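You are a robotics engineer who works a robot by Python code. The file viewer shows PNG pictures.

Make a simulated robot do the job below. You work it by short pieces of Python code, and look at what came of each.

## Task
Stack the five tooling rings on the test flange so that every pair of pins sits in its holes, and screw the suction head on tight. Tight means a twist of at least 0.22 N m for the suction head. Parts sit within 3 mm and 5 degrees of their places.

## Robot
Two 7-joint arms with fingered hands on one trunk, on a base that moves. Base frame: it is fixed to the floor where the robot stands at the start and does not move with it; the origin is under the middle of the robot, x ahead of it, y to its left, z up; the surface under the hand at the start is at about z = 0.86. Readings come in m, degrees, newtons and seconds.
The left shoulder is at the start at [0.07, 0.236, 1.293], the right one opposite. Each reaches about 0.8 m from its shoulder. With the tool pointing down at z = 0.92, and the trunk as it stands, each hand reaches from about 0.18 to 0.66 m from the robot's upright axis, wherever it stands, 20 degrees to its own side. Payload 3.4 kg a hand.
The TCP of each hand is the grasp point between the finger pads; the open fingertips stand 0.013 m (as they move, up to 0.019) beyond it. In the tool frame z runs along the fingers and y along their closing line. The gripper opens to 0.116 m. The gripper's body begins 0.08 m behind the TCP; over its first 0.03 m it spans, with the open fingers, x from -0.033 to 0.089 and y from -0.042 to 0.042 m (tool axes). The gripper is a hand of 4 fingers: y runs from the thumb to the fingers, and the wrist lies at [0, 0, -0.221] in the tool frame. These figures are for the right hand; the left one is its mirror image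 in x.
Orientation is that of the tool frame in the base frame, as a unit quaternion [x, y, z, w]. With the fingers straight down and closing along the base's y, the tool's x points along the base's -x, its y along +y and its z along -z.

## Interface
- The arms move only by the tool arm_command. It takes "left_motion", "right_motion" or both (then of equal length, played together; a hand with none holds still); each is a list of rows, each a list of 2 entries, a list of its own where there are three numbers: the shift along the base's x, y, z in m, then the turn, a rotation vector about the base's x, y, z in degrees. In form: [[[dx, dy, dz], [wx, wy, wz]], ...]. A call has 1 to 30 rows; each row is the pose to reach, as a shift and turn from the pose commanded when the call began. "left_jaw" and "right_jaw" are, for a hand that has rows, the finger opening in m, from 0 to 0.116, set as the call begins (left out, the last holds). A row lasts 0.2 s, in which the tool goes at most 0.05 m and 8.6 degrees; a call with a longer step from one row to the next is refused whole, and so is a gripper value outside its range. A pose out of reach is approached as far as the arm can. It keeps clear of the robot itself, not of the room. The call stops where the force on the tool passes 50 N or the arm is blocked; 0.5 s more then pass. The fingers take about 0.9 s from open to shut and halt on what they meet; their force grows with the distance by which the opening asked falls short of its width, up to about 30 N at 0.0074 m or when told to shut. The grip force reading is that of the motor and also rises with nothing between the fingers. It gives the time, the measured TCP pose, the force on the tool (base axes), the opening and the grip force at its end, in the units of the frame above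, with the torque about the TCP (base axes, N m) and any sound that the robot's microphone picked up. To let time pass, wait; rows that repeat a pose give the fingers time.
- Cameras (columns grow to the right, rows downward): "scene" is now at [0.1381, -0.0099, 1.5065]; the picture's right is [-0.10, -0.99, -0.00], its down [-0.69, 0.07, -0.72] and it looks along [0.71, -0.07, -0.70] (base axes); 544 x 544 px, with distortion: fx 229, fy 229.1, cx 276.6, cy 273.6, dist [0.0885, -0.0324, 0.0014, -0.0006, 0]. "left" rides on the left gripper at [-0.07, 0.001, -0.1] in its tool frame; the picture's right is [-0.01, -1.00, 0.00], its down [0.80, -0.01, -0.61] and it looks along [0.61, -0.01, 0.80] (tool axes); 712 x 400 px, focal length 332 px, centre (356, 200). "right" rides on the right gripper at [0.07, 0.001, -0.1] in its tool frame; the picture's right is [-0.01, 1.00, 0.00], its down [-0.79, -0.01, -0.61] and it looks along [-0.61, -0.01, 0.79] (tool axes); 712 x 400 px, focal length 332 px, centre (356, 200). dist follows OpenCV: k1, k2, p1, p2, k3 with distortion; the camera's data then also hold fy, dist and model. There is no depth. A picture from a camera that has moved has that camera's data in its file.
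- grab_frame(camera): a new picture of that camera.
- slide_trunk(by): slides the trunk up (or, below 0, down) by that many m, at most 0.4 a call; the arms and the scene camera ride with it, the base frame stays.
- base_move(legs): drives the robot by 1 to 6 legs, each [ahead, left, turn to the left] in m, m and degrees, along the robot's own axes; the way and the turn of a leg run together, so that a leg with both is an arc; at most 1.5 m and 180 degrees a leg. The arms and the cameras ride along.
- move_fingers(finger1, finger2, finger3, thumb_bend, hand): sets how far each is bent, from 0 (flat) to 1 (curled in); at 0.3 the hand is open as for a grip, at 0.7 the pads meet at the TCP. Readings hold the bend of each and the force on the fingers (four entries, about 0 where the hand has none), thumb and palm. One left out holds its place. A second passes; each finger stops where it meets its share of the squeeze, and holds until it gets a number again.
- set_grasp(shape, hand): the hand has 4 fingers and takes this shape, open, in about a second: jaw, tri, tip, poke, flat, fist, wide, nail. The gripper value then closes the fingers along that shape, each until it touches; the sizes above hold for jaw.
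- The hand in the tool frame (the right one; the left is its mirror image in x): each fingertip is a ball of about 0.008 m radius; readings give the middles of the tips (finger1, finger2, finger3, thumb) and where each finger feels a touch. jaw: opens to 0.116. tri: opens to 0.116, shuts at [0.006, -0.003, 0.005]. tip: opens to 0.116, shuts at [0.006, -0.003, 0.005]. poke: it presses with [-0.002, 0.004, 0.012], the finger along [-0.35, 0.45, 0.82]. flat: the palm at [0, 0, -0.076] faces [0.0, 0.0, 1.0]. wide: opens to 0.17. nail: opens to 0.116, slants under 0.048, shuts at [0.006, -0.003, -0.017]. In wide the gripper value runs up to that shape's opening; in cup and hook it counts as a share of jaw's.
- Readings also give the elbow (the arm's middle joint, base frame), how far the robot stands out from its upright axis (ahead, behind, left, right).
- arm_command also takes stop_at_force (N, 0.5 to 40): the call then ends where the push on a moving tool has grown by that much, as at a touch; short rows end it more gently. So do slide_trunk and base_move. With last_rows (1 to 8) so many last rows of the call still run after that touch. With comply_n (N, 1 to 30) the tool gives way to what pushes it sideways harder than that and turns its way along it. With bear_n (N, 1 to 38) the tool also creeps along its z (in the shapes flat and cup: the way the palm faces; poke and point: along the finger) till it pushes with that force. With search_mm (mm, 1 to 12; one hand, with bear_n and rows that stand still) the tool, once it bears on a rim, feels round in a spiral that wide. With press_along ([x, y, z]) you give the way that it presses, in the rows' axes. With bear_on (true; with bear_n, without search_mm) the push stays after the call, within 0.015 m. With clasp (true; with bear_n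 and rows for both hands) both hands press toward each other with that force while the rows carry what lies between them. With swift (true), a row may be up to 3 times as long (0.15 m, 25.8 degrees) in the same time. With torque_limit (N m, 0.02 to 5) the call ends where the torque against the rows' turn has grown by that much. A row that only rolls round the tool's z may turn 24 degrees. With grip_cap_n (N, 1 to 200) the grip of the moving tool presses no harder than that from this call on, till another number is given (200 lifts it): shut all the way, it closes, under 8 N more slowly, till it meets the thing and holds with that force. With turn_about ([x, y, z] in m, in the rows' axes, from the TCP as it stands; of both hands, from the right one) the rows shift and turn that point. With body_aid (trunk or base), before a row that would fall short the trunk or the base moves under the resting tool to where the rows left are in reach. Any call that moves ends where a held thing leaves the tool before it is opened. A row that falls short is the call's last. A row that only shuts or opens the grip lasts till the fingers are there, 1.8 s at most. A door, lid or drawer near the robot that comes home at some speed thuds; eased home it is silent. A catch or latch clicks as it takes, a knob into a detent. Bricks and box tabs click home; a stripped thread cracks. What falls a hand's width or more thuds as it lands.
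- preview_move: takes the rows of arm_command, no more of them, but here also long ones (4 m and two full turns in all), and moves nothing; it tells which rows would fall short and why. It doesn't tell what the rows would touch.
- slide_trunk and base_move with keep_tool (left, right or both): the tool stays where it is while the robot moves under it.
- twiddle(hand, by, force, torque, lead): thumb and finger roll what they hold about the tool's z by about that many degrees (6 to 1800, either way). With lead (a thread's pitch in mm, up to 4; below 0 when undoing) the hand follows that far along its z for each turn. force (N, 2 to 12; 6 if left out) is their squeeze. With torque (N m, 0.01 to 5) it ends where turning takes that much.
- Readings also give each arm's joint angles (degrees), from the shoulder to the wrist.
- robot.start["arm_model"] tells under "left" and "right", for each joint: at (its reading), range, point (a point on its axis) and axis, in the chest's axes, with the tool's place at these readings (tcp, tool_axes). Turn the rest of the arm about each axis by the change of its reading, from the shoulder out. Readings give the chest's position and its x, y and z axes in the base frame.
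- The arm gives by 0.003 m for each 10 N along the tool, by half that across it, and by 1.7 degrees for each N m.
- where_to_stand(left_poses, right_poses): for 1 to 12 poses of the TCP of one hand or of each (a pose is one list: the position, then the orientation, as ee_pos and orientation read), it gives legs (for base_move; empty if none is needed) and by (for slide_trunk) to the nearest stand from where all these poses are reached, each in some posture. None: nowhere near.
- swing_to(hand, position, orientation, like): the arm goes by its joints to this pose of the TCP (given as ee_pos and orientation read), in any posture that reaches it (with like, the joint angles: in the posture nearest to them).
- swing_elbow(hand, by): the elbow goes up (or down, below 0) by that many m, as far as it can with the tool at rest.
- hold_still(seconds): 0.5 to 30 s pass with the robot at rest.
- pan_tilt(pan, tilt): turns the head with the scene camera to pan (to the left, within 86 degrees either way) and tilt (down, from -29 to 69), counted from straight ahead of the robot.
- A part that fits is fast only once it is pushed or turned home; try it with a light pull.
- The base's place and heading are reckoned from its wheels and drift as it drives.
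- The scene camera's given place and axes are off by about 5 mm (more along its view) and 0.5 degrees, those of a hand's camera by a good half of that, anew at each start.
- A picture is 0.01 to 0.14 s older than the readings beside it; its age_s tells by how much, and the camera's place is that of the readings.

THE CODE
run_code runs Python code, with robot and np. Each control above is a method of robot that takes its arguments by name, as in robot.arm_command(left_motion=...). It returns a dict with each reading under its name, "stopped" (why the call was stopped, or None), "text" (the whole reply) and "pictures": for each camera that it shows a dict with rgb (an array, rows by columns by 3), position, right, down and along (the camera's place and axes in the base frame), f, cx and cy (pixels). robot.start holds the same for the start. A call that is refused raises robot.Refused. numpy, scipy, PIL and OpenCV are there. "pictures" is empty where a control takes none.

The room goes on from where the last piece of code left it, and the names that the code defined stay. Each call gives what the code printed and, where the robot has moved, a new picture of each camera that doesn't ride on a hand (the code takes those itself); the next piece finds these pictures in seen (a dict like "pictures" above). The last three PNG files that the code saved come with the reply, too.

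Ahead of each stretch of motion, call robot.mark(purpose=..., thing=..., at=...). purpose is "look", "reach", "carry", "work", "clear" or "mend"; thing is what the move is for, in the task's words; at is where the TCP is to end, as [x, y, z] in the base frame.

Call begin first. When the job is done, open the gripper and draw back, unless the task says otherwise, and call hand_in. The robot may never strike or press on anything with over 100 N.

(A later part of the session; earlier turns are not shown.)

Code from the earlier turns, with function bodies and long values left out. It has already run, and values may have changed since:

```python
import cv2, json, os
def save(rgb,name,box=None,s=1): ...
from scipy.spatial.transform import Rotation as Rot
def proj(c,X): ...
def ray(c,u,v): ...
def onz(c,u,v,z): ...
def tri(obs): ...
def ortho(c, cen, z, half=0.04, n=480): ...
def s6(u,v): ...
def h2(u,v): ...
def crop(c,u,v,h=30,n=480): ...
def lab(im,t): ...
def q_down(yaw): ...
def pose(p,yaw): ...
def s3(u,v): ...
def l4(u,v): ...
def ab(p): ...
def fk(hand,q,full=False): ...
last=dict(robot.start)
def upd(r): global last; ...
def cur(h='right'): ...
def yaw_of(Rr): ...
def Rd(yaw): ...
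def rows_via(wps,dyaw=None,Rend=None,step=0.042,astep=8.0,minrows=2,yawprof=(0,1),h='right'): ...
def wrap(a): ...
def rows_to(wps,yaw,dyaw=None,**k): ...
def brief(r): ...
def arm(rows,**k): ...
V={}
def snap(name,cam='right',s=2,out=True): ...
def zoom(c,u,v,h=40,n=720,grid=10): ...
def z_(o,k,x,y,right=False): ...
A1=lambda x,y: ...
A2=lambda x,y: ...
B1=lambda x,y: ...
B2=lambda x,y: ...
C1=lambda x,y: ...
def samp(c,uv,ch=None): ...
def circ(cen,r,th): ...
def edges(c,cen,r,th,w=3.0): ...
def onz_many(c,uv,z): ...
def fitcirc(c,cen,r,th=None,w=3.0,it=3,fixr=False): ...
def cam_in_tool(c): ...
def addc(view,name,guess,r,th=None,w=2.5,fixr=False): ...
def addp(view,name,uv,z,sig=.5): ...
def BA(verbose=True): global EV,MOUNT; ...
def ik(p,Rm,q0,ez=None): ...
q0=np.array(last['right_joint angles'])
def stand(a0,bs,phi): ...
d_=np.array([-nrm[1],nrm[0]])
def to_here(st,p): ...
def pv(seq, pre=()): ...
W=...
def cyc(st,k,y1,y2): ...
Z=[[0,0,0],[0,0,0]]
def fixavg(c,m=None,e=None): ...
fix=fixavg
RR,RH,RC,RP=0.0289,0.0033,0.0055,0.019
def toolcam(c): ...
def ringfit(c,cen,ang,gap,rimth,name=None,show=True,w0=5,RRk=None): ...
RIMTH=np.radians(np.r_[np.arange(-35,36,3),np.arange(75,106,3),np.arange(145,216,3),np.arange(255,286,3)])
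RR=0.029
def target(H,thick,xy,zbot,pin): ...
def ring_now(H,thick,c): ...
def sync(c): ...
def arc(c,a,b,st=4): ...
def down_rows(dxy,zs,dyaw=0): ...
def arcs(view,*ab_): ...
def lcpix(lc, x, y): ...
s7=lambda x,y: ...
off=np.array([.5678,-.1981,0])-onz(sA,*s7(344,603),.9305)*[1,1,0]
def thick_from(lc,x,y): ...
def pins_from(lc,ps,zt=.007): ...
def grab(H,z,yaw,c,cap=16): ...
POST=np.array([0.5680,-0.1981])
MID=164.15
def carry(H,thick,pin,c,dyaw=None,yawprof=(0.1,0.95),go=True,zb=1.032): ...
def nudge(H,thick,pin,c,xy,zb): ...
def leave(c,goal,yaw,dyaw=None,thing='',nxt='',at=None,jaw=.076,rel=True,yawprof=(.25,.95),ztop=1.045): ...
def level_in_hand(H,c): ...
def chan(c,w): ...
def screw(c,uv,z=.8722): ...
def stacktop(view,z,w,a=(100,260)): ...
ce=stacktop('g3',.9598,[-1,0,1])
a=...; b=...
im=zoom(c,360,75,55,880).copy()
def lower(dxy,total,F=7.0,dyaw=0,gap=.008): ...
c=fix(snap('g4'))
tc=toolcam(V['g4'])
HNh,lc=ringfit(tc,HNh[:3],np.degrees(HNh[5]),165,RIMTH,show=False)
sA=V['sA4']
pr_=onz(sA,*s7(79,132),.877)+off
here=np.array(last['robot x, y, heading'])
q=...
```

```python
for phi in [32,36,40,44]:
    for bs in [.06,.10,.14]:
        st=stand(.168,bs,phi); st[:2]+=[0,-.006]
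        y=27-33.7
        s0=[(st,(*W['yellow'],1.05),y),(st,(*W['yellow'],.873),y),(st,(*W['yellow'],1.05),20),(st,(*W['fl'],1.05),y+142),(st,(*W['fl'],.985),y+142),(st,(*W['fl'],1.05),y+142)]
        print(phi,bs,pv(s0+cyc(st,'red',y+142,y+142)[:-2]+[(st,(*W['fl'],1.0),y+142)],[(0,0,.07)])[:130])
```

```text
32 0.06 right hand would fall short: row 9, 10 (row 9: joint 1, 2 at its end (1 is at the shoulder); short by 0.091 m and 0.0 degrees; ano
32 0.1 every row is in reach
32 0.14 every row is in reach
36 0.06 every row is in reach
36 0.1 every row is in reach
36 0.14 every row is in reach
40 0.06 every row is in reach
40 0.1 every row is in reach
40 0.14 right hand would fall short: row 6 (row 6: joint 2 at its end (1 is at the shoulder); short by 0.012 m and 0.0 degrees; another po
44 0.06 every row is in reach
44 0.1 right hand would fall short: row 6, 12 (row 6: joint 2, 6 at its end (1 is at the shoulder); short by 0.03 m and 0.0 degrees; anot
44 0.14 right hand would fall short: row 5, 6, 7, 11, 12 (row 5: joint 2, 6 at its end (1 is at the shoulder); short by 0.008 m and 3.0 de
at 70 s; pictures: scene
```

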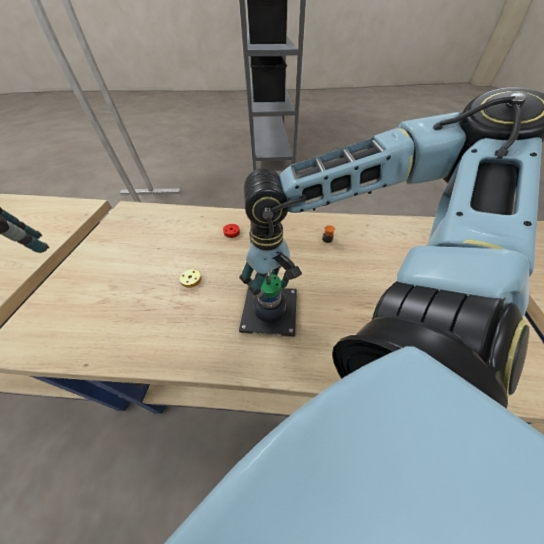

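```python
def up(seq,dz): return [(s,(p[0],p[1],p[2]+dz),y) for s,p,y in seq]
for dz in [0,.05,.1]:
  for phi in [38,42,46]:
    for bs in [.02,.05,.08]:
        st=stand(.168,bs,phi); st[:2]+=[0,-.006]
        y=27-33.7
        s0=[(st,(*W['yellow'],1.05),y),(st,(*W['yellow'],.873),y),(st,(*W['yellow'],1.05),20),(st,(*W['fl'],1.05),y+142),(st,(*W['fl'],.985),y+142),(st,(*W['fl'],1.05),y+142)]
        s1=cyc(st,'red',y+142,y+142)[:-2]+[(st,(*W['fl'],1.0),y+142),(st,(*W['fl'],1.05),y+142)]
        s2=[(st,(*W['head'],.95),170),(st,(*W['head'],.873),170),(st,(*W['fl'],1.05),170),(st,(*W['fl'],1.02),170),(st,(*W['fl'],1.02),50),(st,(*W['fl'],1.02),-50)]
        try: t=pv(up(s0+s1+s2,dz),[(0,0,.07)])
        except Exception as ex: t=str(ex)
        print(dz,phi,bs,t[:140].replace('right hand would fall short',''))
```

```text
0 38 0.02 : row 9, 10 (row 9: joint 1, 2 at its end (1 is at the shoulder); short by 0.053 m and 0.0 degrees; another postu
0 38 0.05 every row is in reach
0 38 0.08 every row is in reach
0 42 0.02 : row 6, 7, 9, 12, 17, 18, 19 (row 6: joint 1, 4, 6 at its end (1 is at the shoulder); short by 0.044 m and 0.0 d
0 42 0.05 every row is in reach
0 42 0.08 every row is in reach
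0 46 0.02 : row 6, 7, 12, 16, 17, 18, 19 (row 6: joint 4 at its end (1 is at the shoulder); short by 0.066 m and 0.0 degree
0 46 0.05 : row 6, 7, 12, 17, 18, 19 (row 6: joint 2, 4 at its end (1 is at the shoulder); short by 0.044 m and 0.0 degrees
0 46 0.08 : row 6, 12 (row 6: joint 2, 4, 6 at its end (1 is at the shoulder); short by 0.031 m and 0.0 degrees; another po
0.05 38 0.02 : row 5, 6, 7, 8, 9 (row 5: joint 1, 6 at its end (1 is at the shoulder); short by 0.062 m and 28.0 degrees; anot
0.05 38 0.05 every row is in reach
0.05 38 0.08 every row is in reach
0.05 42 0.02 : row 5, 6, 7, 8 (row 5: joint 1, 6 at its end (1 is at the shoulder); short by 0.08 m and 36.0 degrees; another 
0.05 42 0.05 every row is in reach
0.05 42 0.08 every row is in reach
0.05 46 0.02 : row 6 (row 6: joint 4 at its end (1 is at the shoulder); short by 0.02 m and 0.0 degrees; another posture of th
0.05 46 0.05 every row is in reach
0.05 46 0.08 every row is in reach
0.1 38 0.02 every row is in reach
0.1 38 0.05 every row is in reach
0.1 38 0.08 every row is in reach
0.1 42 0.02 every row is in reach
0.1 42 0.05 every row is in reach
0.1 42 0.08 every row is in reach
0.1 46 0.02 every row is in reach
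0.1 46 0.05 every row is in reach
0.1 46 0.08 every row is in reach
at 70 s; pictures: scene
```

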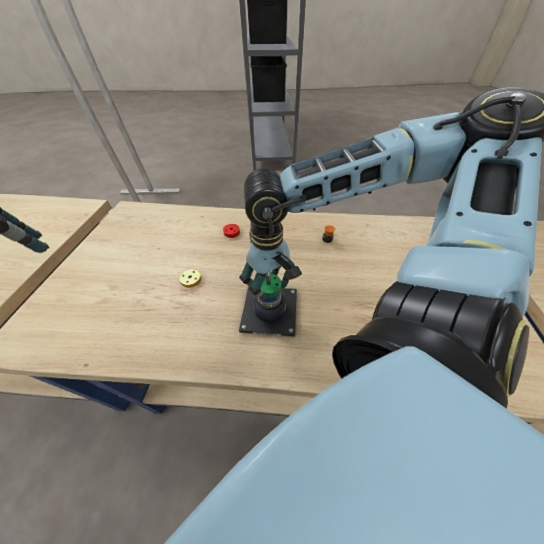

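```python
def leg_to(st):
    here=np.array(last['robot x, y, heading']); th=np.radians(st[2]-here[2]); D=Rot.from_euler('z',-here[2],degrees=True).apply(np.r_[st[:2]-here[:2],0])[:2]
    Vm=np.array([[np.sin(th),-(1-np.cos(th))],[1-np.cos(th),np.sin(th)]])/th if abs(th)>1e-4 else np.eye(2)
    l=np.linalg.solve(Vm,D); return [float(l[0]),float(l[1]),float(np.degrees(th))]
stB=stand(.168,.10,37); stB[:2]+=[0,-.006]; print(stB,leg_to(stB))
c=fix(V['g4']); sync(c); p0=cur()[0]
ph=to_here(stB,(*W['yellow'],1.055)); u=(ph-p0)*[1,1,0]; u/=np.linalg.norm(u); print(ph)
rows=rows_to([np.r_[p0[:2],1.015],np.r_[(p0+u*.014)[:2],1.048],ph],40,yawprof=(.4,1))
pr=robot.preview_move(right_motion=rows+[[[*rows[-1][0][:2],rows[-1][0][2]-.183],rows[-1][1]]])['text'].split('\n')[0]; print(len(rows),pr); assert pr.startswith('every')
robot.mark(purpose='clear',thing='green tooling ring',at=[float(p0[0]),float(p0[1]),1.048]); arm([Z],right_jaw=.076)
robot.mark(purpose='reach',thing='yellow tooling ring',at=[.717,.0105,.875])
r=arm(rows); c=snap('g5',out=False)
r=upd(robot.base_move(legs=[leg_to(stB)])); brief(r); print(r['robot x, y, heading'])
c=fix(snap('y1')); print(c['T'])
```

```text
[ 0.2316  0.1834 20.4482] [0.25310165758211056, 0.2589722550325456, -13.251778471337602]
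[ 0.6365 -0.2186  1.055 ]
5 every row is in reach
t 71.7 stopped None pos [0.5694, -0.1978, 0.9741] yaw 26.35 tilt [-0.11 -0.03] F [-0.1, -0.3, -0.4] T [-0.05, 0.01, 0.0] w 0.0758 gf 0.0 q [-29.8, 109.5, 27.1, 133.5, -80.4, 75.5, 148.6] elbow [0.5127, -0.4898, 1.2709]
  >> right joints allow a turn about the tool's z of: [40.0, -320.0]
t 73.3 stopped None pos [0.6352, -0.2214, 1.0572] yaw 39.99 tilt [-0.51  0.06] F [-0.7, 0.6, 0.5] T [0.0, 0.02, -0.03] w 0.0758 gf 0.0 q [-22.1, 109.0, 30.9, 117.9, -70.6, 88.4, 119.5] elbow [0.503, -0.4964, 1.277]
  >> right joints allow a turn about the tool's z of: [70.0, -290.0]
t 76.4 stopped None pos [0.7149, 0.0038, 1.0545] yaw 26.49 tilt [-0.36  0.03] F [0.2, 0.3, 1.0] T [-0.01, -0.03, 0.0] w 0.0758 gf 0.2 q [-22.2, 109.1, 30.8, 117.9, -70.8, 88.3, 119.6] elbow [0.5214, -0.2299, 1.279]
[0.2311, 0.1838, 19.7]
[0.7153 0.0048 1.0554]
at 76 s; pictures: scene, y1.png
```

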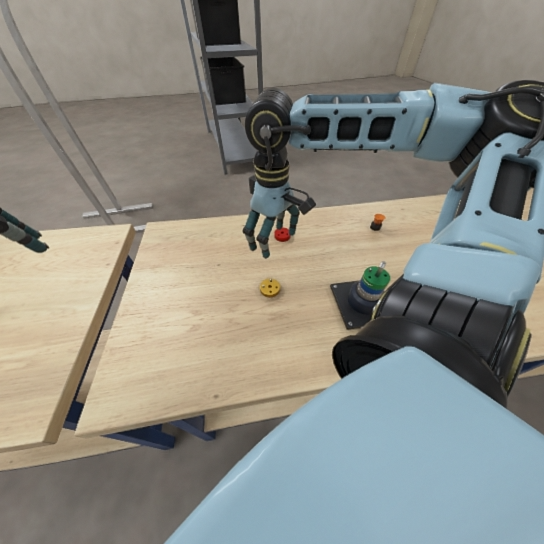

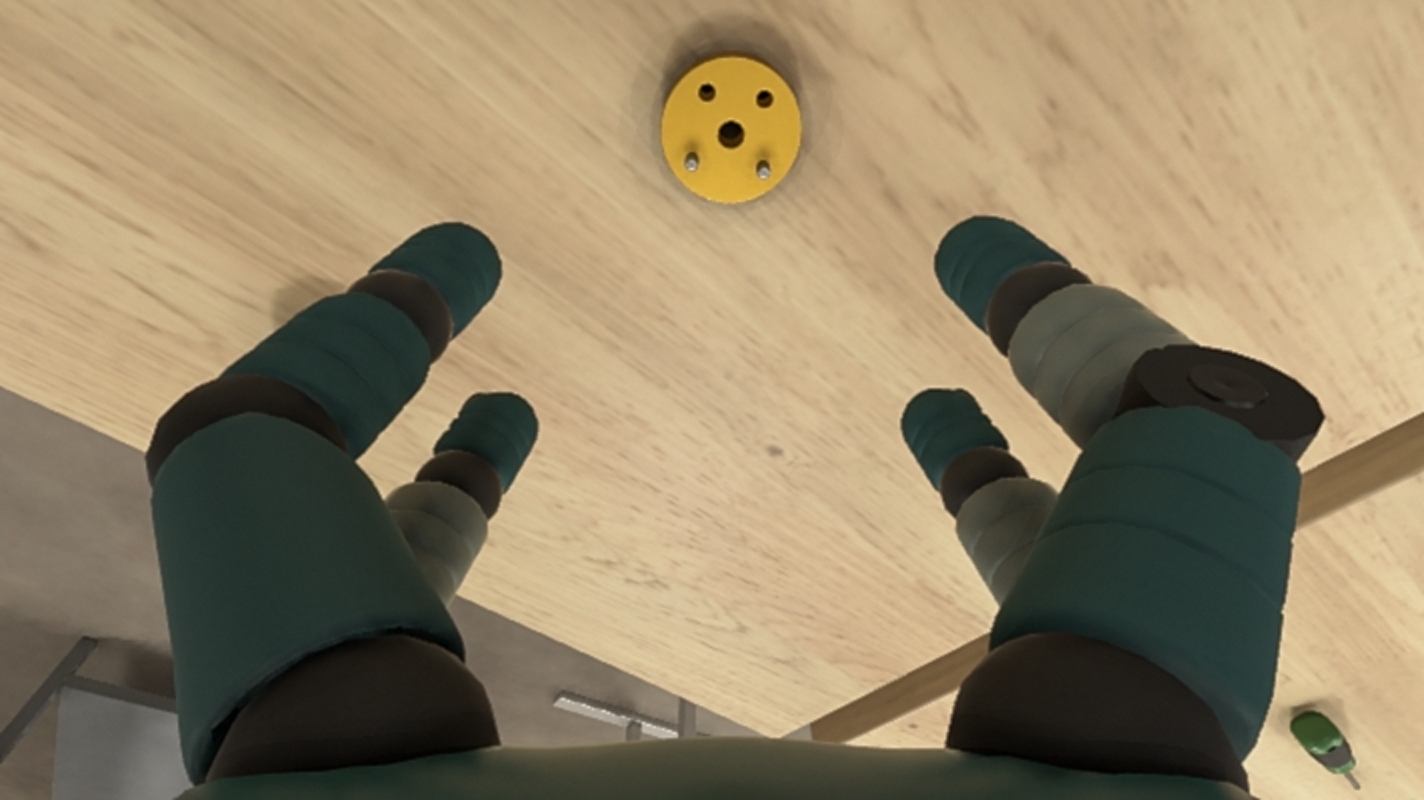

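```python
HY,lc=ringfit(c,onz(c,*h2(731,134),.8745),202,75,arcs('y1',(0,360)),w0=4,show=False)
g=onz(c,*proj(c,HY[:3]),.8742); print(g)
sync(c); rows=rows_to([[g[0],g[1],.912]],26.5)
pr=robot.preview_move(right_motion=rows+[[[*rows[-1][0][:2],rows[-1][0][2]-.04],rows[-1][1]]])['text'].split('\n')[0]; print(pr); assert pr.startswith('every')
r=arm(rows); c=fix(snap('y2',out=False)); print(c['T'])
HY,lc=ringfit(c,g,np.degrees(HY[5]),75,arcs('y2',(0,360)),w0=6)
```

```text
ring centre [0.7201 0.0154 0.8705] tilt(rx,ry) [-0.09  0.04] angle 199.84 rp 0.0190 res 0.093
[0.7193 0.0148 0.8742]
every row is in reach
t 77.9 stopped None pos [0.7176, 0.016, 0.9111] yaw 26.35 tilt [-0.11 -0.03] F [0.8, -0.6, 0.0] T [0.03, -0.02, -0.05] w 0.0758 gf 0.1 q [-42.5, 114.5, 24.6, 118.5, -83.1, 64.0, 124.3] elbow [0.5577, -0.2088, 1.2662]
  >> right joints allow a turn about the tool's z of: [50.0, -290.0]
[0.7176 0.0162 0.9119]
ring centre [0.7193 0.0155 0.8703] tilt(rx,ry) [0.05 0.13] angle 199.76 rp 0.0191 res 0.046
at 78 s; pictures: scene, fit.png
```

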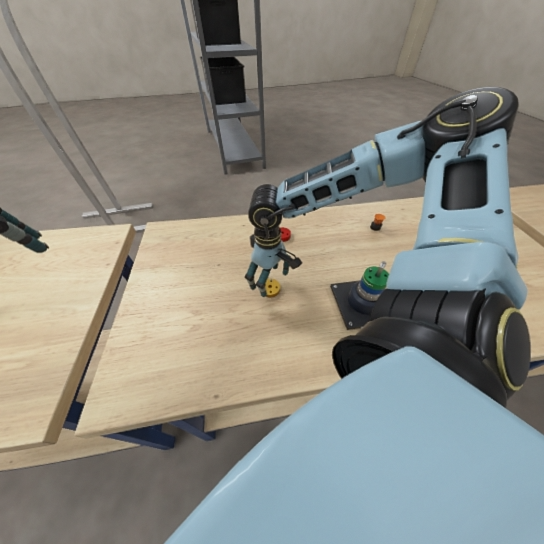

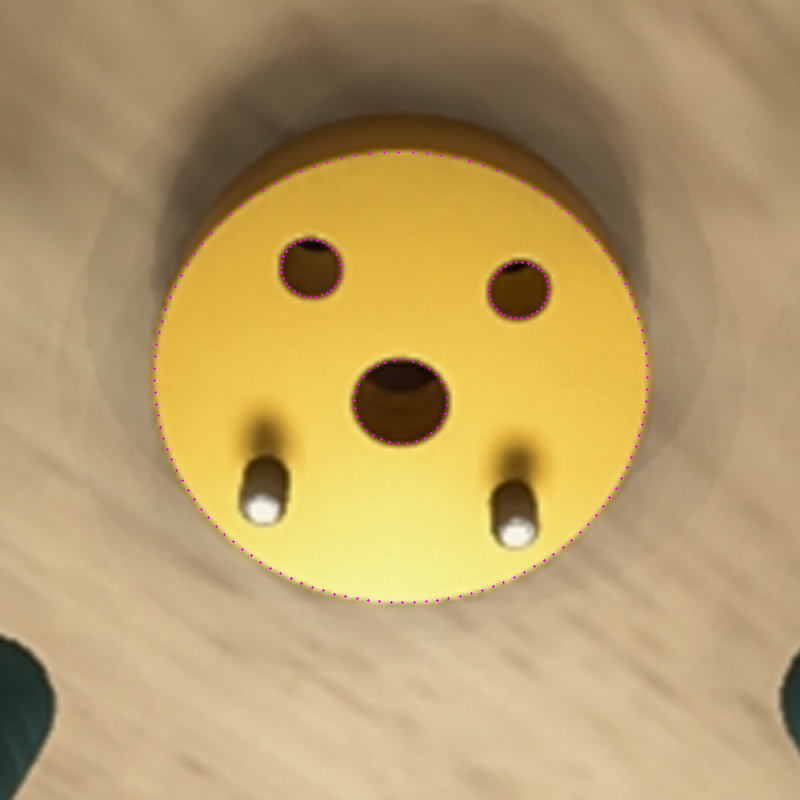

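```python
tY=thick_from(lc,402,113); print('thick',tY); pins_from(lc,[(263,508),(516,532)],.0075)
r=grab(HY,.8723,26.5,c); c=fix(snap('y3'))
tc=toolcam(V['y3']); HYh,lc=ringfit(tc,[0,0,-.002],199.8-26.5,75,RIMTH,w0=8,show=False)
```

```text
thick 0.014100000000000026
[(np.float64(0.0191), np.float64(-32.4)), (np.float64(0.0192), np.float64(72.1))]
every row is in reach
t 78.8 stopped None pos [0.7198, 0.0149, 0.8718] yaw 26.35 tilt [ 0.03 -0.11] F [0.9, 0.1, 1.9] T [-0.04, -0.08, 0.03] w 0.0756 gf 0.0 q [-49.9, 117.8, 24.0, 115.9, -85.6, 56.6, 125.3] elbow [0.5727, -0.1968, 1.2626]
  >> right joints allow a turn about the tool's z of: [60.0, -290.0]
t 79.9 stopped None pos [0.7196, 0.0151, 0.8721] yaw 26.35 tilt [0. 0.] F [0.4, 0.0, 3.8] T [0.06, -0.02, -0.02] w 0.0542 gf 0.0 q [-49.8, 117.6, 24.0, 115.9, -85.6, 56.6, 125.2] elbow [0.5728, -0.1943, 1.2606]
  >> right joints allow a turn about the tool's z of: [60.0, -290.0]
[1.0, 1.2, 1.5, 0.0, 0.1, 0.0] [[0.02, 0.0371, 0.004], [-0.0192, 0.0363, 0.0038], [-0.0192, -0.0385, 0.0038], [0.0183, -0.0329, 0.005]] [[0.0181, 0.0395, 0.0137], [-0.0186, 0.0402, 0.0121], [-0.0197, -0.0432, 0.0127], None]
ring centre [-0.0003  0.0003 -0.0015] tilt(rx,ry) [-0.09  0.29] angle 173.43 rp 0.0191 res 0.042
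at 80 s; pictures: scene, y3.png
```

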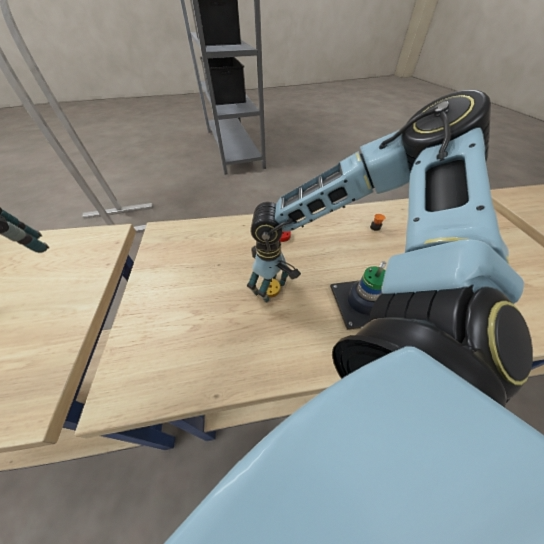

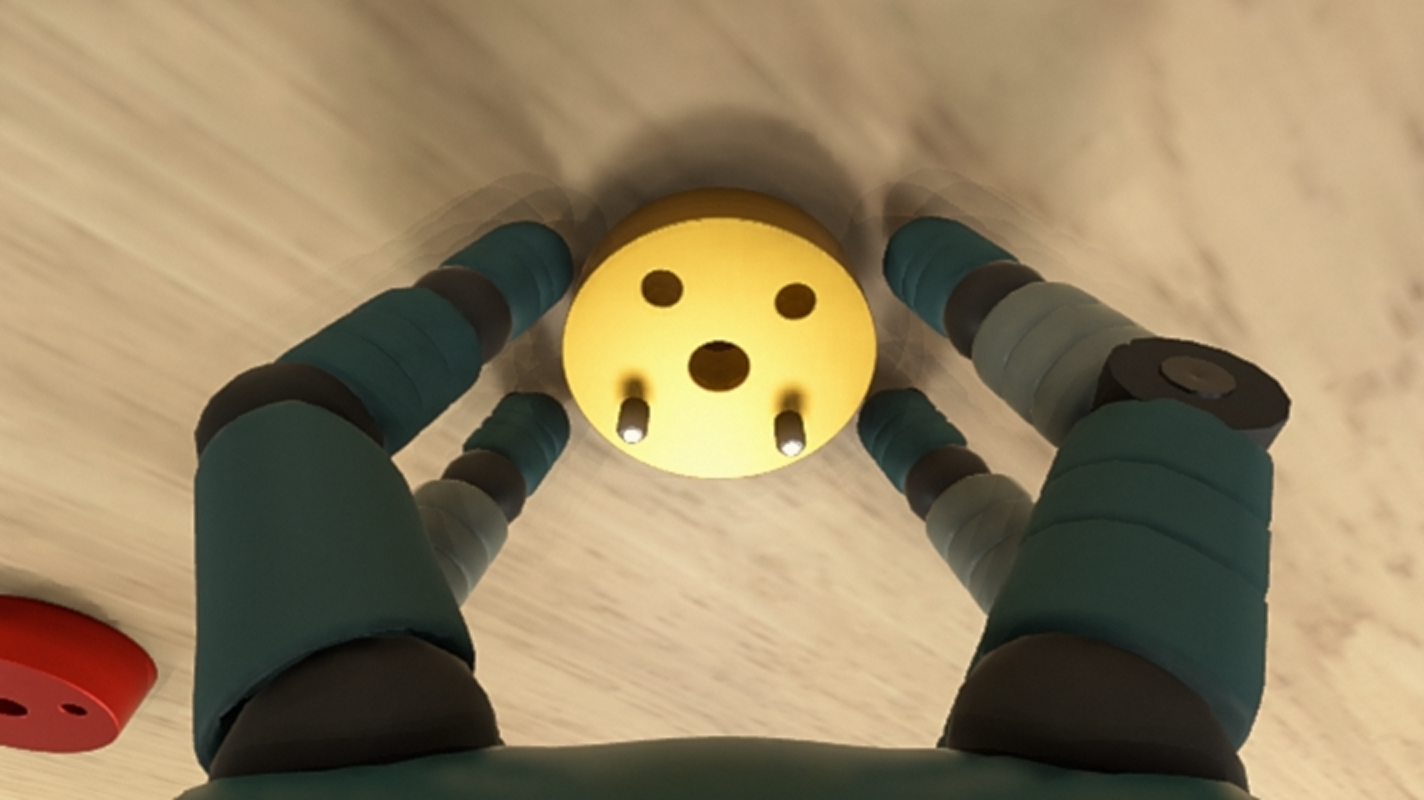

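```python
r=arm([[[0,0,.0013],[0,0,0]]]*3,right_jaw=0.0,grip_cap_n=16); print(r['right_finger forces'],r['right_fingertips'],r.get('right_touch'))
c=fix(snap('y4'))
tc=toolcam(V['y4']); HYh,lc=ringfit(tc,HYh[:3],np.degrees(HYh[5]),75,RIMTH,w0=6,show=False)
```

```text
t 80.9 stopped None pos [0.7198, 0.0154, 0.8723] yaw 26.35 tilt [-0.14  0.09] F [0.4, 0.1, 0.2] T [0.03, 0.03, 0.02] w 0.0412 gf 16.3 q [-49.8, 117.6, 24.0, 115.9, -85.4, 56.7, 125.2] elbow [0.5728, -0.1943, 1.2606]
  >> right joints allow a turn about the tool's z of: [60.0, -290.0]
[11.8, 16.1, 11.1, 0.0, 14.5, 0.0] [[0.0185, 0.0274, 0.0046], [-0.0186, 0.031, 0.0041], [-0.0191, -0.0289, 0.0037], [0.0188, -0.025, 0.004]] [[0.0145, 0.0231, 0.004], [-0.0168, 0.0258, 0.0048], [-0.016, -0.0253, 0.0036], [0.016, -0.0219, 0.0038]]
ring centre [ 0.0024  0.0004 -0.0011] tilt(rx,ry) [-0.44  0.64] angle 173.03 rp 0.0192 res 0.038
at 81 s; pictures: scene, y4.png
```

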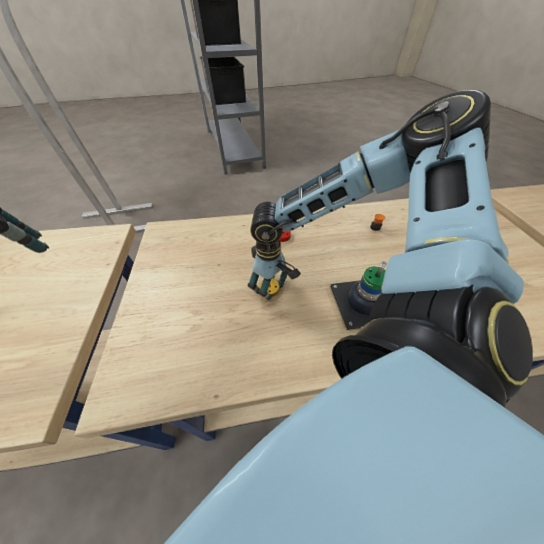

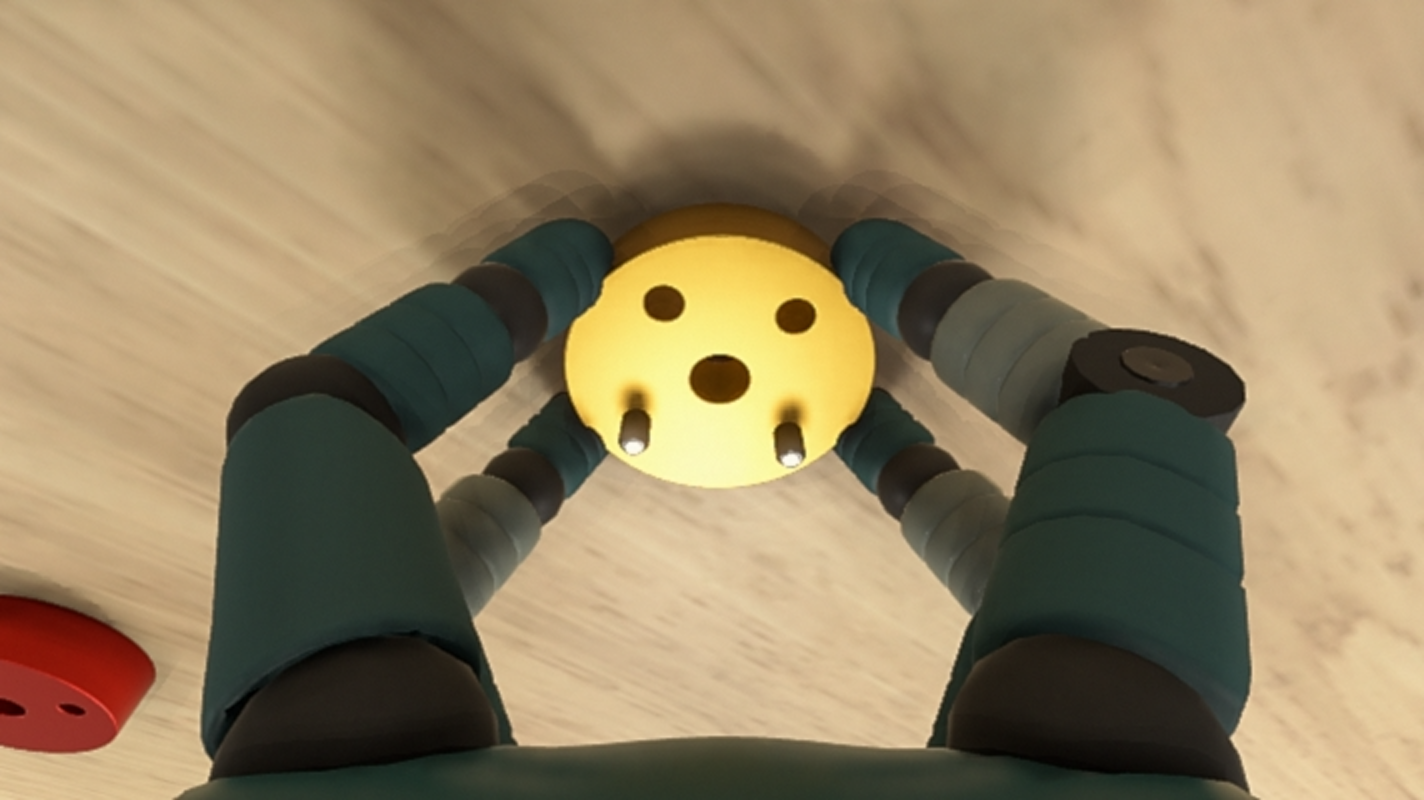

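```python
POST=np.array([0.570,-0.195]); tY=.013
HYh=level_in_hand(HYh,c)
robot.mark(purpose='carry',thing='yellow tooling ring',at=[0.570,-0.195,0.991])
r=carry(HYh,tY,MID+180+.1,c,dyaw=144,yawprof=(.06,.97),zb=1.034)
c=fix(snap('y5')); tc=toolcam(V['y5']); HYh,lc=ringfit(tc,HYh[:3],np.degrees(HYh[5]),75,RIMTH); print(ring_now(HYh,tY,c))
ce=stacktop('y5',.9772,[-1,2,-1],(115,245))
save(zoom(c,360,75,55,880),'a.png')
```

```text
22 144.84372183848717 [ 0.5724 -0.195   1.0481] every row is in reach
t 86.4 stopped None pos [0.5739, -0.1956, 1.0503] yaw 171.28 tilt [-0.44  0.26] F [0.0, 0.3, -0.6] T [-0.04, -0.01, 0.0] w 0.041 gf 15.7 q [71.0, 140.3, -64.0, 134.1, -70.0, 89.5, -64.5] elbow [0.2722, -0.2581, 1.264]
  >> right joints allow a turn about the tool's z of: [240.0, -110.0]
ring centre [ 0.0026  0.0001 -0.001 ] tilt(rx,ry) [-0.44  0.8 ] angle 172.41 rp 0.0192 res 0.069
(array([ 0.5702, -0.1965,  1.0355]), np.float64(343.7326372318337), array([-0.5119, -0.5338]))
stack top [ 0.5679 -0.1967  0.9772] 0.02926 0.043
zoom origin 305 20 scale 8.0
at 86 s; pictures: scene, y5.png, fit.png, a.png
```

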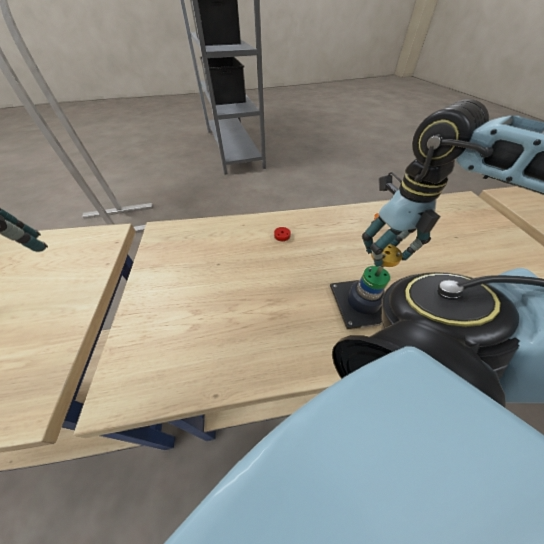

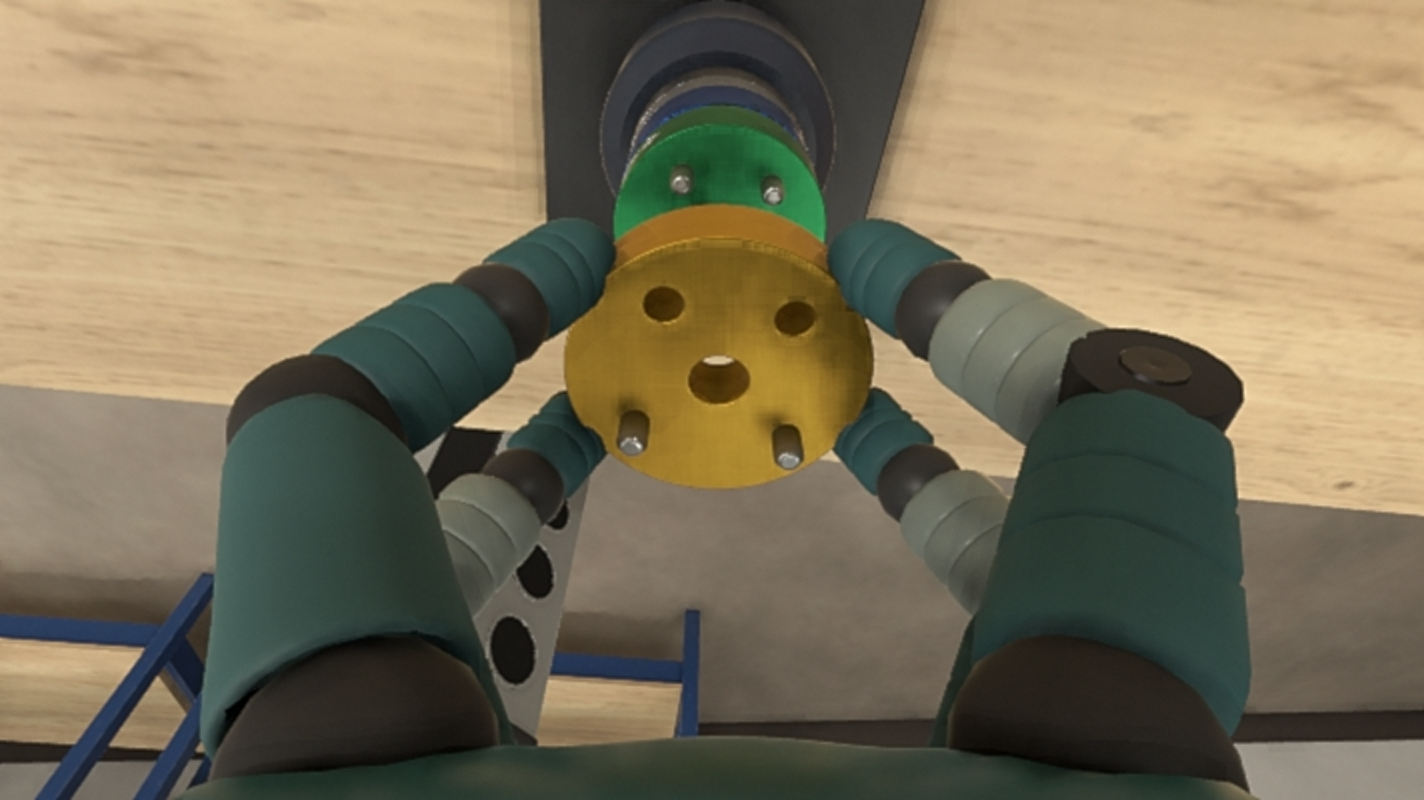

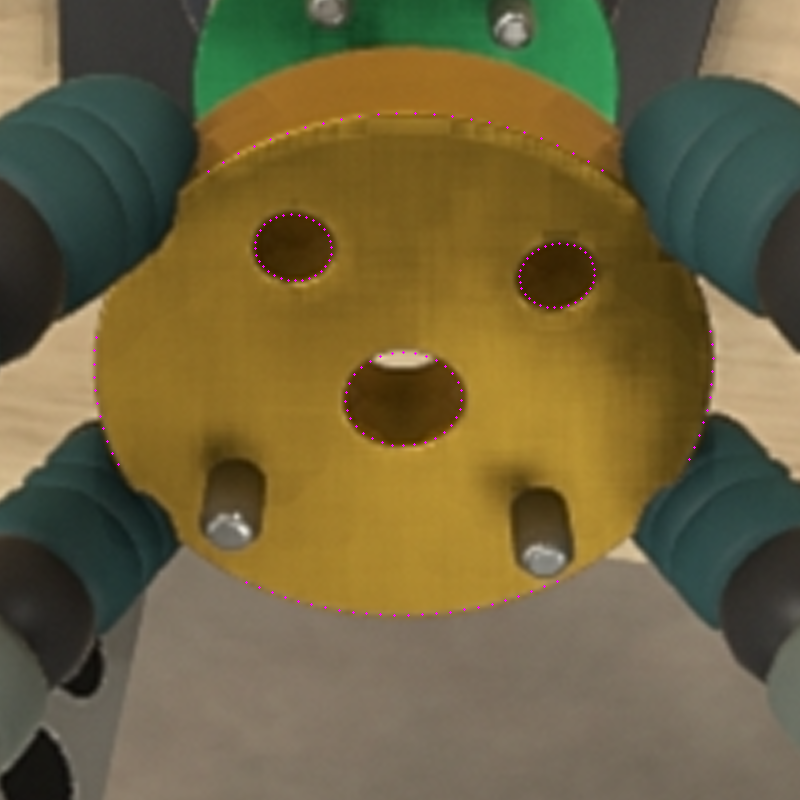

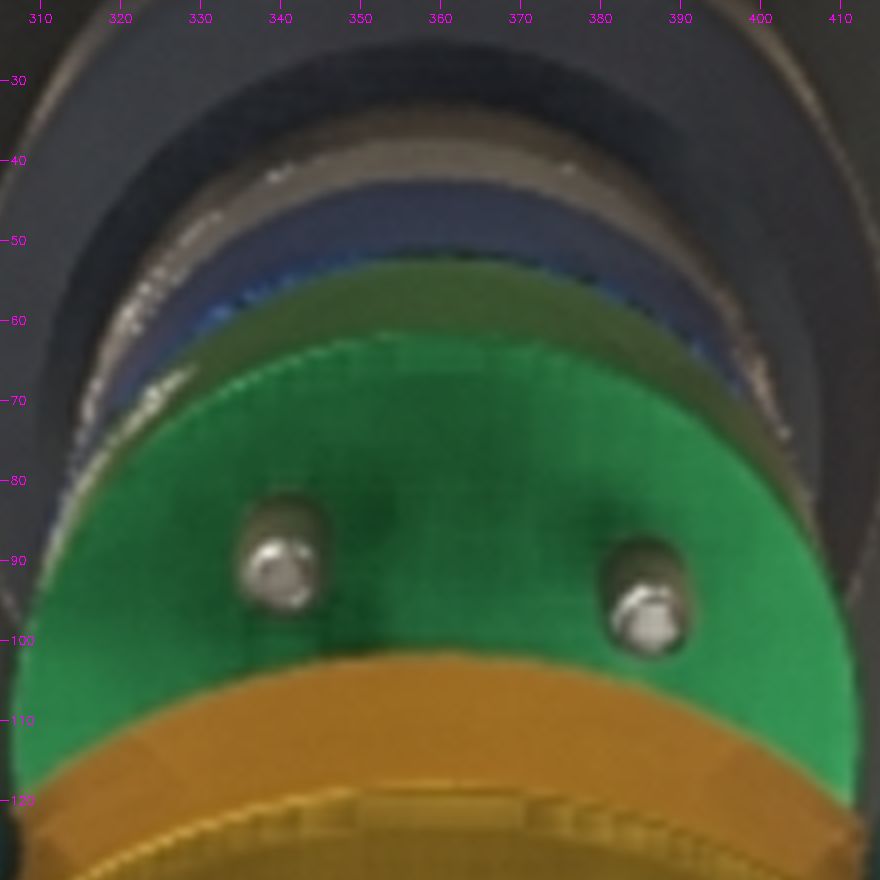

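```python
def pinpair(c,a,b,z,gap,sign=1):
    pa,pb=onz(c,*a,z),onz(c,*b,z); dd=(pb-pa)[:2]; Lp=np.linalg.norm(dd); n=sign*np.array([dd[1],-dd[0]])/Lp
    cen=(pa+pb)[:2]/2-n*RP*np.cos(np.radians(gap/2)); print('len',Lp,2*RP*np.sin(np.radians(gap/2)),'mid',np.degrees(np.arctan2(n[1],n[0]))%360,'centre',cen); return cen
pinpair(c,(340.0,92.2),(386.0,97.5),.9772+.0075,75,-1)
for vv,a in [('a2',(80,280)),('b3',(80,280)),('b5',(90,270)),('g3',(90,270)),('y5',(90,270))]:
    cc=fix(V[vv]); th=np.r_[arc(vv,a[0],135,2),arc(vv,225,a[1],2)]
    ce,rr,res,e=fitcirc(cc,[.568,-.197,.912],.0405,th=th,w=5); print(vv,ce,rr,res)
for v_,z in [(37,.9305),(42,.9406),(51,.9598),(52.5,.9598),(61.5,.9772)]:
    p=onz(c,359,v_,z); print(v_,p+RR*np.array([np.cos(np.radians(171.3)),np.sin(np.radians(171.3)),0]))
```

```text
len 0.023476741963154312 0.023132934302331383 mid 344.31527787717647 centre [ 0.5679 -0.1969]
a2 [ 0.5702 -0.1989  0.912 ] 0.04086022973699554 0.08738889018414589
b3 [ 0.5698 -0.1987  0.912 ] 0.040778355608580216 0.10030781431008204
b5 [ 0.5693 -0.1988  0.912 ] 0.04068888596322225 0.08590916478263405
g3 [ 0.5663 -0.1973  0.912 ] 0.04125296177608869 0.12559177641224134
y5 [ 0.5705 -0.1964  0.912 ] 0.04083637193887569 0.10721205748867937
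37 [ 0.5694 -0.1971  0.9305]
42 [ 0.5688 -0.1969  0.9406]
51 [ 0.5686 -0.1968  0.9598]
52.5 [ 0.5679 -0.1967  0.9598]
61.5 [ 0.568  -0.1967  0.9772]
at 86 s; pictures: none, as the robot has not moved
```

```python
HYh[3:5]=np.radians([-.3,.4])
r=nudge(HYh,tY,344.3,c,[.5684,-.1967],1.029)
c=fix(snap('y6',out=False)); tc=toolcam(V['y6']); HYh,lc=ringfit(tc,HYh[:3],np.degrees(HYh[5]),75,RIMTH,show=False); print(ring_now(HYh,tY,c))
ce=stacktop('y6',.9772,[-1,2,-1],(118,242))
```

```text
t 87.3 stopped None pos [0.5709, -0.1959, 1.0422] yaw 171.85 tilt [-0.13 -0.22] F [-0.6, 0.1, -2.0] T [0.02, 0.01, 0.02] w 0.0411 gf 15.8 q [71.1, 141.0, -65.0, 135.3, -71.1, 88.5, -64.7] elbow [0.272, -0.2583, 1.2632]
  >> right joints allow a turn about the tool's z of: [240.0, -110.0]
ring centre [ 0.0026  0.0001 -0.001 ] tilt(rx,ry) [-0.33  0.74] angle 172.37 rp 0.0192 res 0.067
(array([ 0.568 , -0.1968,  1.029 ]), np.float64(344.06660128390087), array([-0.4581,  0.1825]))
stack top [ 0.5687 -0.197   0.9772] 0.02893 0.057
at 87 s; pictures: scene
```

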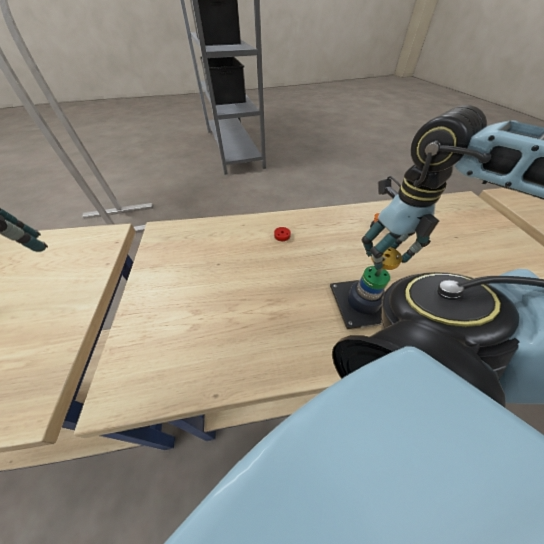

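```python
print(robot.preview_move(right_motion=[[[.0007,0,-.056],[0,0,0]]])['text'].split('\n')[0])
r=lower((.0008,0),1.029-.9772,gap=.005)
c=fix(snap('y7')); tc=toolcam(V['y7']); HYh,lc=ringfit(tc,HYh[:3],np.degrees(HYh[5]),75,RIMTH,show=False); print(ring_now(HYh,tY,c))
```

```text
every row is in reach
t 91.5 stopped stopped in row 15 (right hand): the force on the tool changed by as much as was asked; the commanded pose now lies on the row's line, as far along as the tool got pos [0.5711, -0.1954, 0.9927] yaw 171.85 tilt [-0.13 -0.22] F [-0.8, 0.1, 0.8] T [0.03, -0.04, 0.05] w 0.0403 gf 16.1 q [68.9, 140.1, -74.9, 137.1, -78.3, 79.3, -63.9] elbow [0.2767, -0.2568, 1.263]
  >> right joints allow a turn about the tool's z of: [240.0, -110.0]
  >> stopped in row 15 (right hand): the force on the tool changed by as much as was asked; the commanded pose now lies on the row's line, as far along as the tool got
[11.8, 17.2, 13.5, 0.1, 17.0, 0.0]
ring centre [ 0.0028 -0.0001 -0.0007] tilt(rx,ry) [-0.17  0.25] angle 172.53 rp 0.0191 res 0.075
(array([ 0.5683, -0.1963,  0.979 ]), np.float64(344.3818633009088), array([-0.1056,  0.1448]))
at 91 s; pictures: scene, y7.png
```

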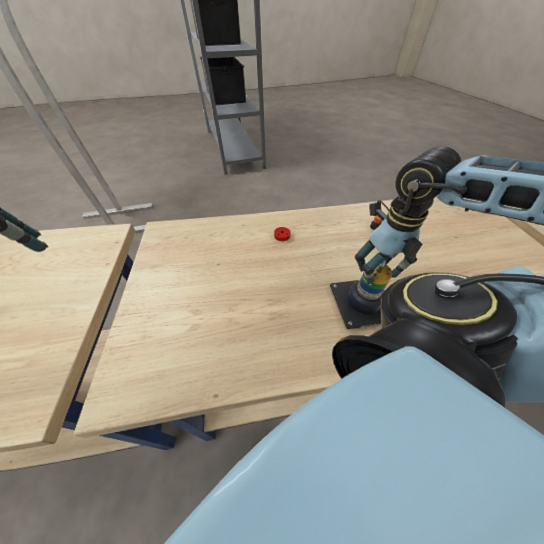

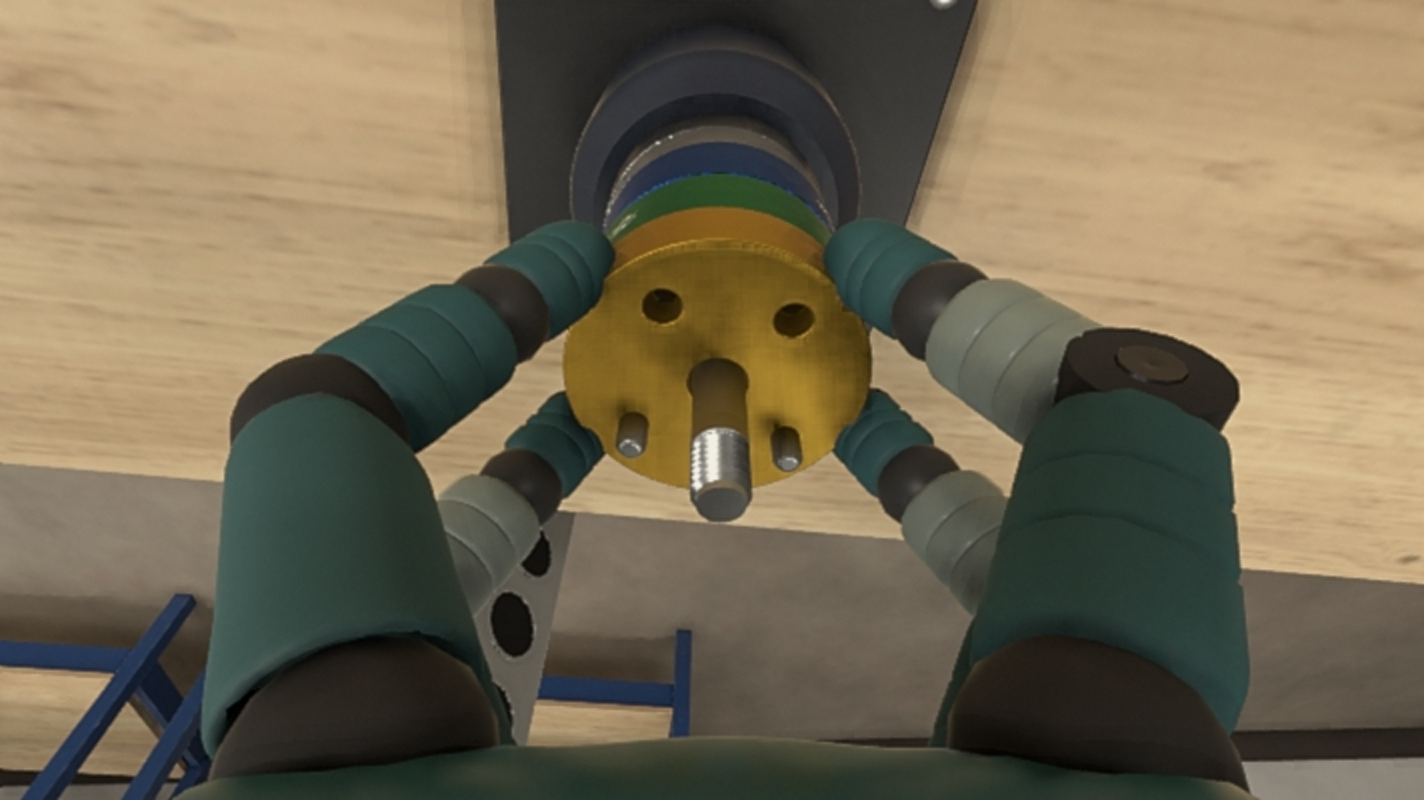

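```python
print(onz(fix(V['y3']),*h2(8,707),.877))
r=leave(c,[.912,-.116,.93],171.5,thing='yellow tooling ring',nxt='red tooling ring',at=[.912,-.116,.876],ztop=1.047)
c=fix(snap('r1')); print(c['T'])
HR,lc=ringfit(c,[.912,-.116,.877],164,105,arcs('r1',(0,360)),w0=10)
```

```text
[ 0.9108 -0.1172  0.877 ]
15 every row is in reach
t 92.6 stopped None pos [0.5715, -0.195, 0.992] yaw 171.85 tilt [-0.14 -0.33] F [0.1, 0.3, -0.5] T [0.01, -0.02, 0.0] w 0.0752 gf 0.1 q [68.9, 140.3, -75.0, 137.2, -78.5, 79.2, -63.9] elbow [0.2785, -0.2606, 1.2653]
  >> right joints allow a turn about the tool's z of: [240.0, -110.0]
t 96.2 stopped None pos [0.9124, -0.116, 0.9271] yaw 171.62 tilt [-0.23  0.02] F [0.2, -0.2, -0.8] T [-0.03, -0.02, 0.0] w 0.0751 gf 0.1 q [65.3, 53.8, -50.5, 52.0, -113.1, 95.5, -69.7] elbow [0.6073, -0.1544, 1.1316]
  >> right joints allow a turn about the tool's z of: [250.0, -100.0]
[ 0.9121 -0.1171  0.9275]
ring centre [ 0.9123 -0.1216  0.8751] tilt(rx,ry) [ 0.09 -0.34] angle 159.58 rp 0.0257 res 0.083
at 96 s; pictures: scene, r1.png, fit.png
```

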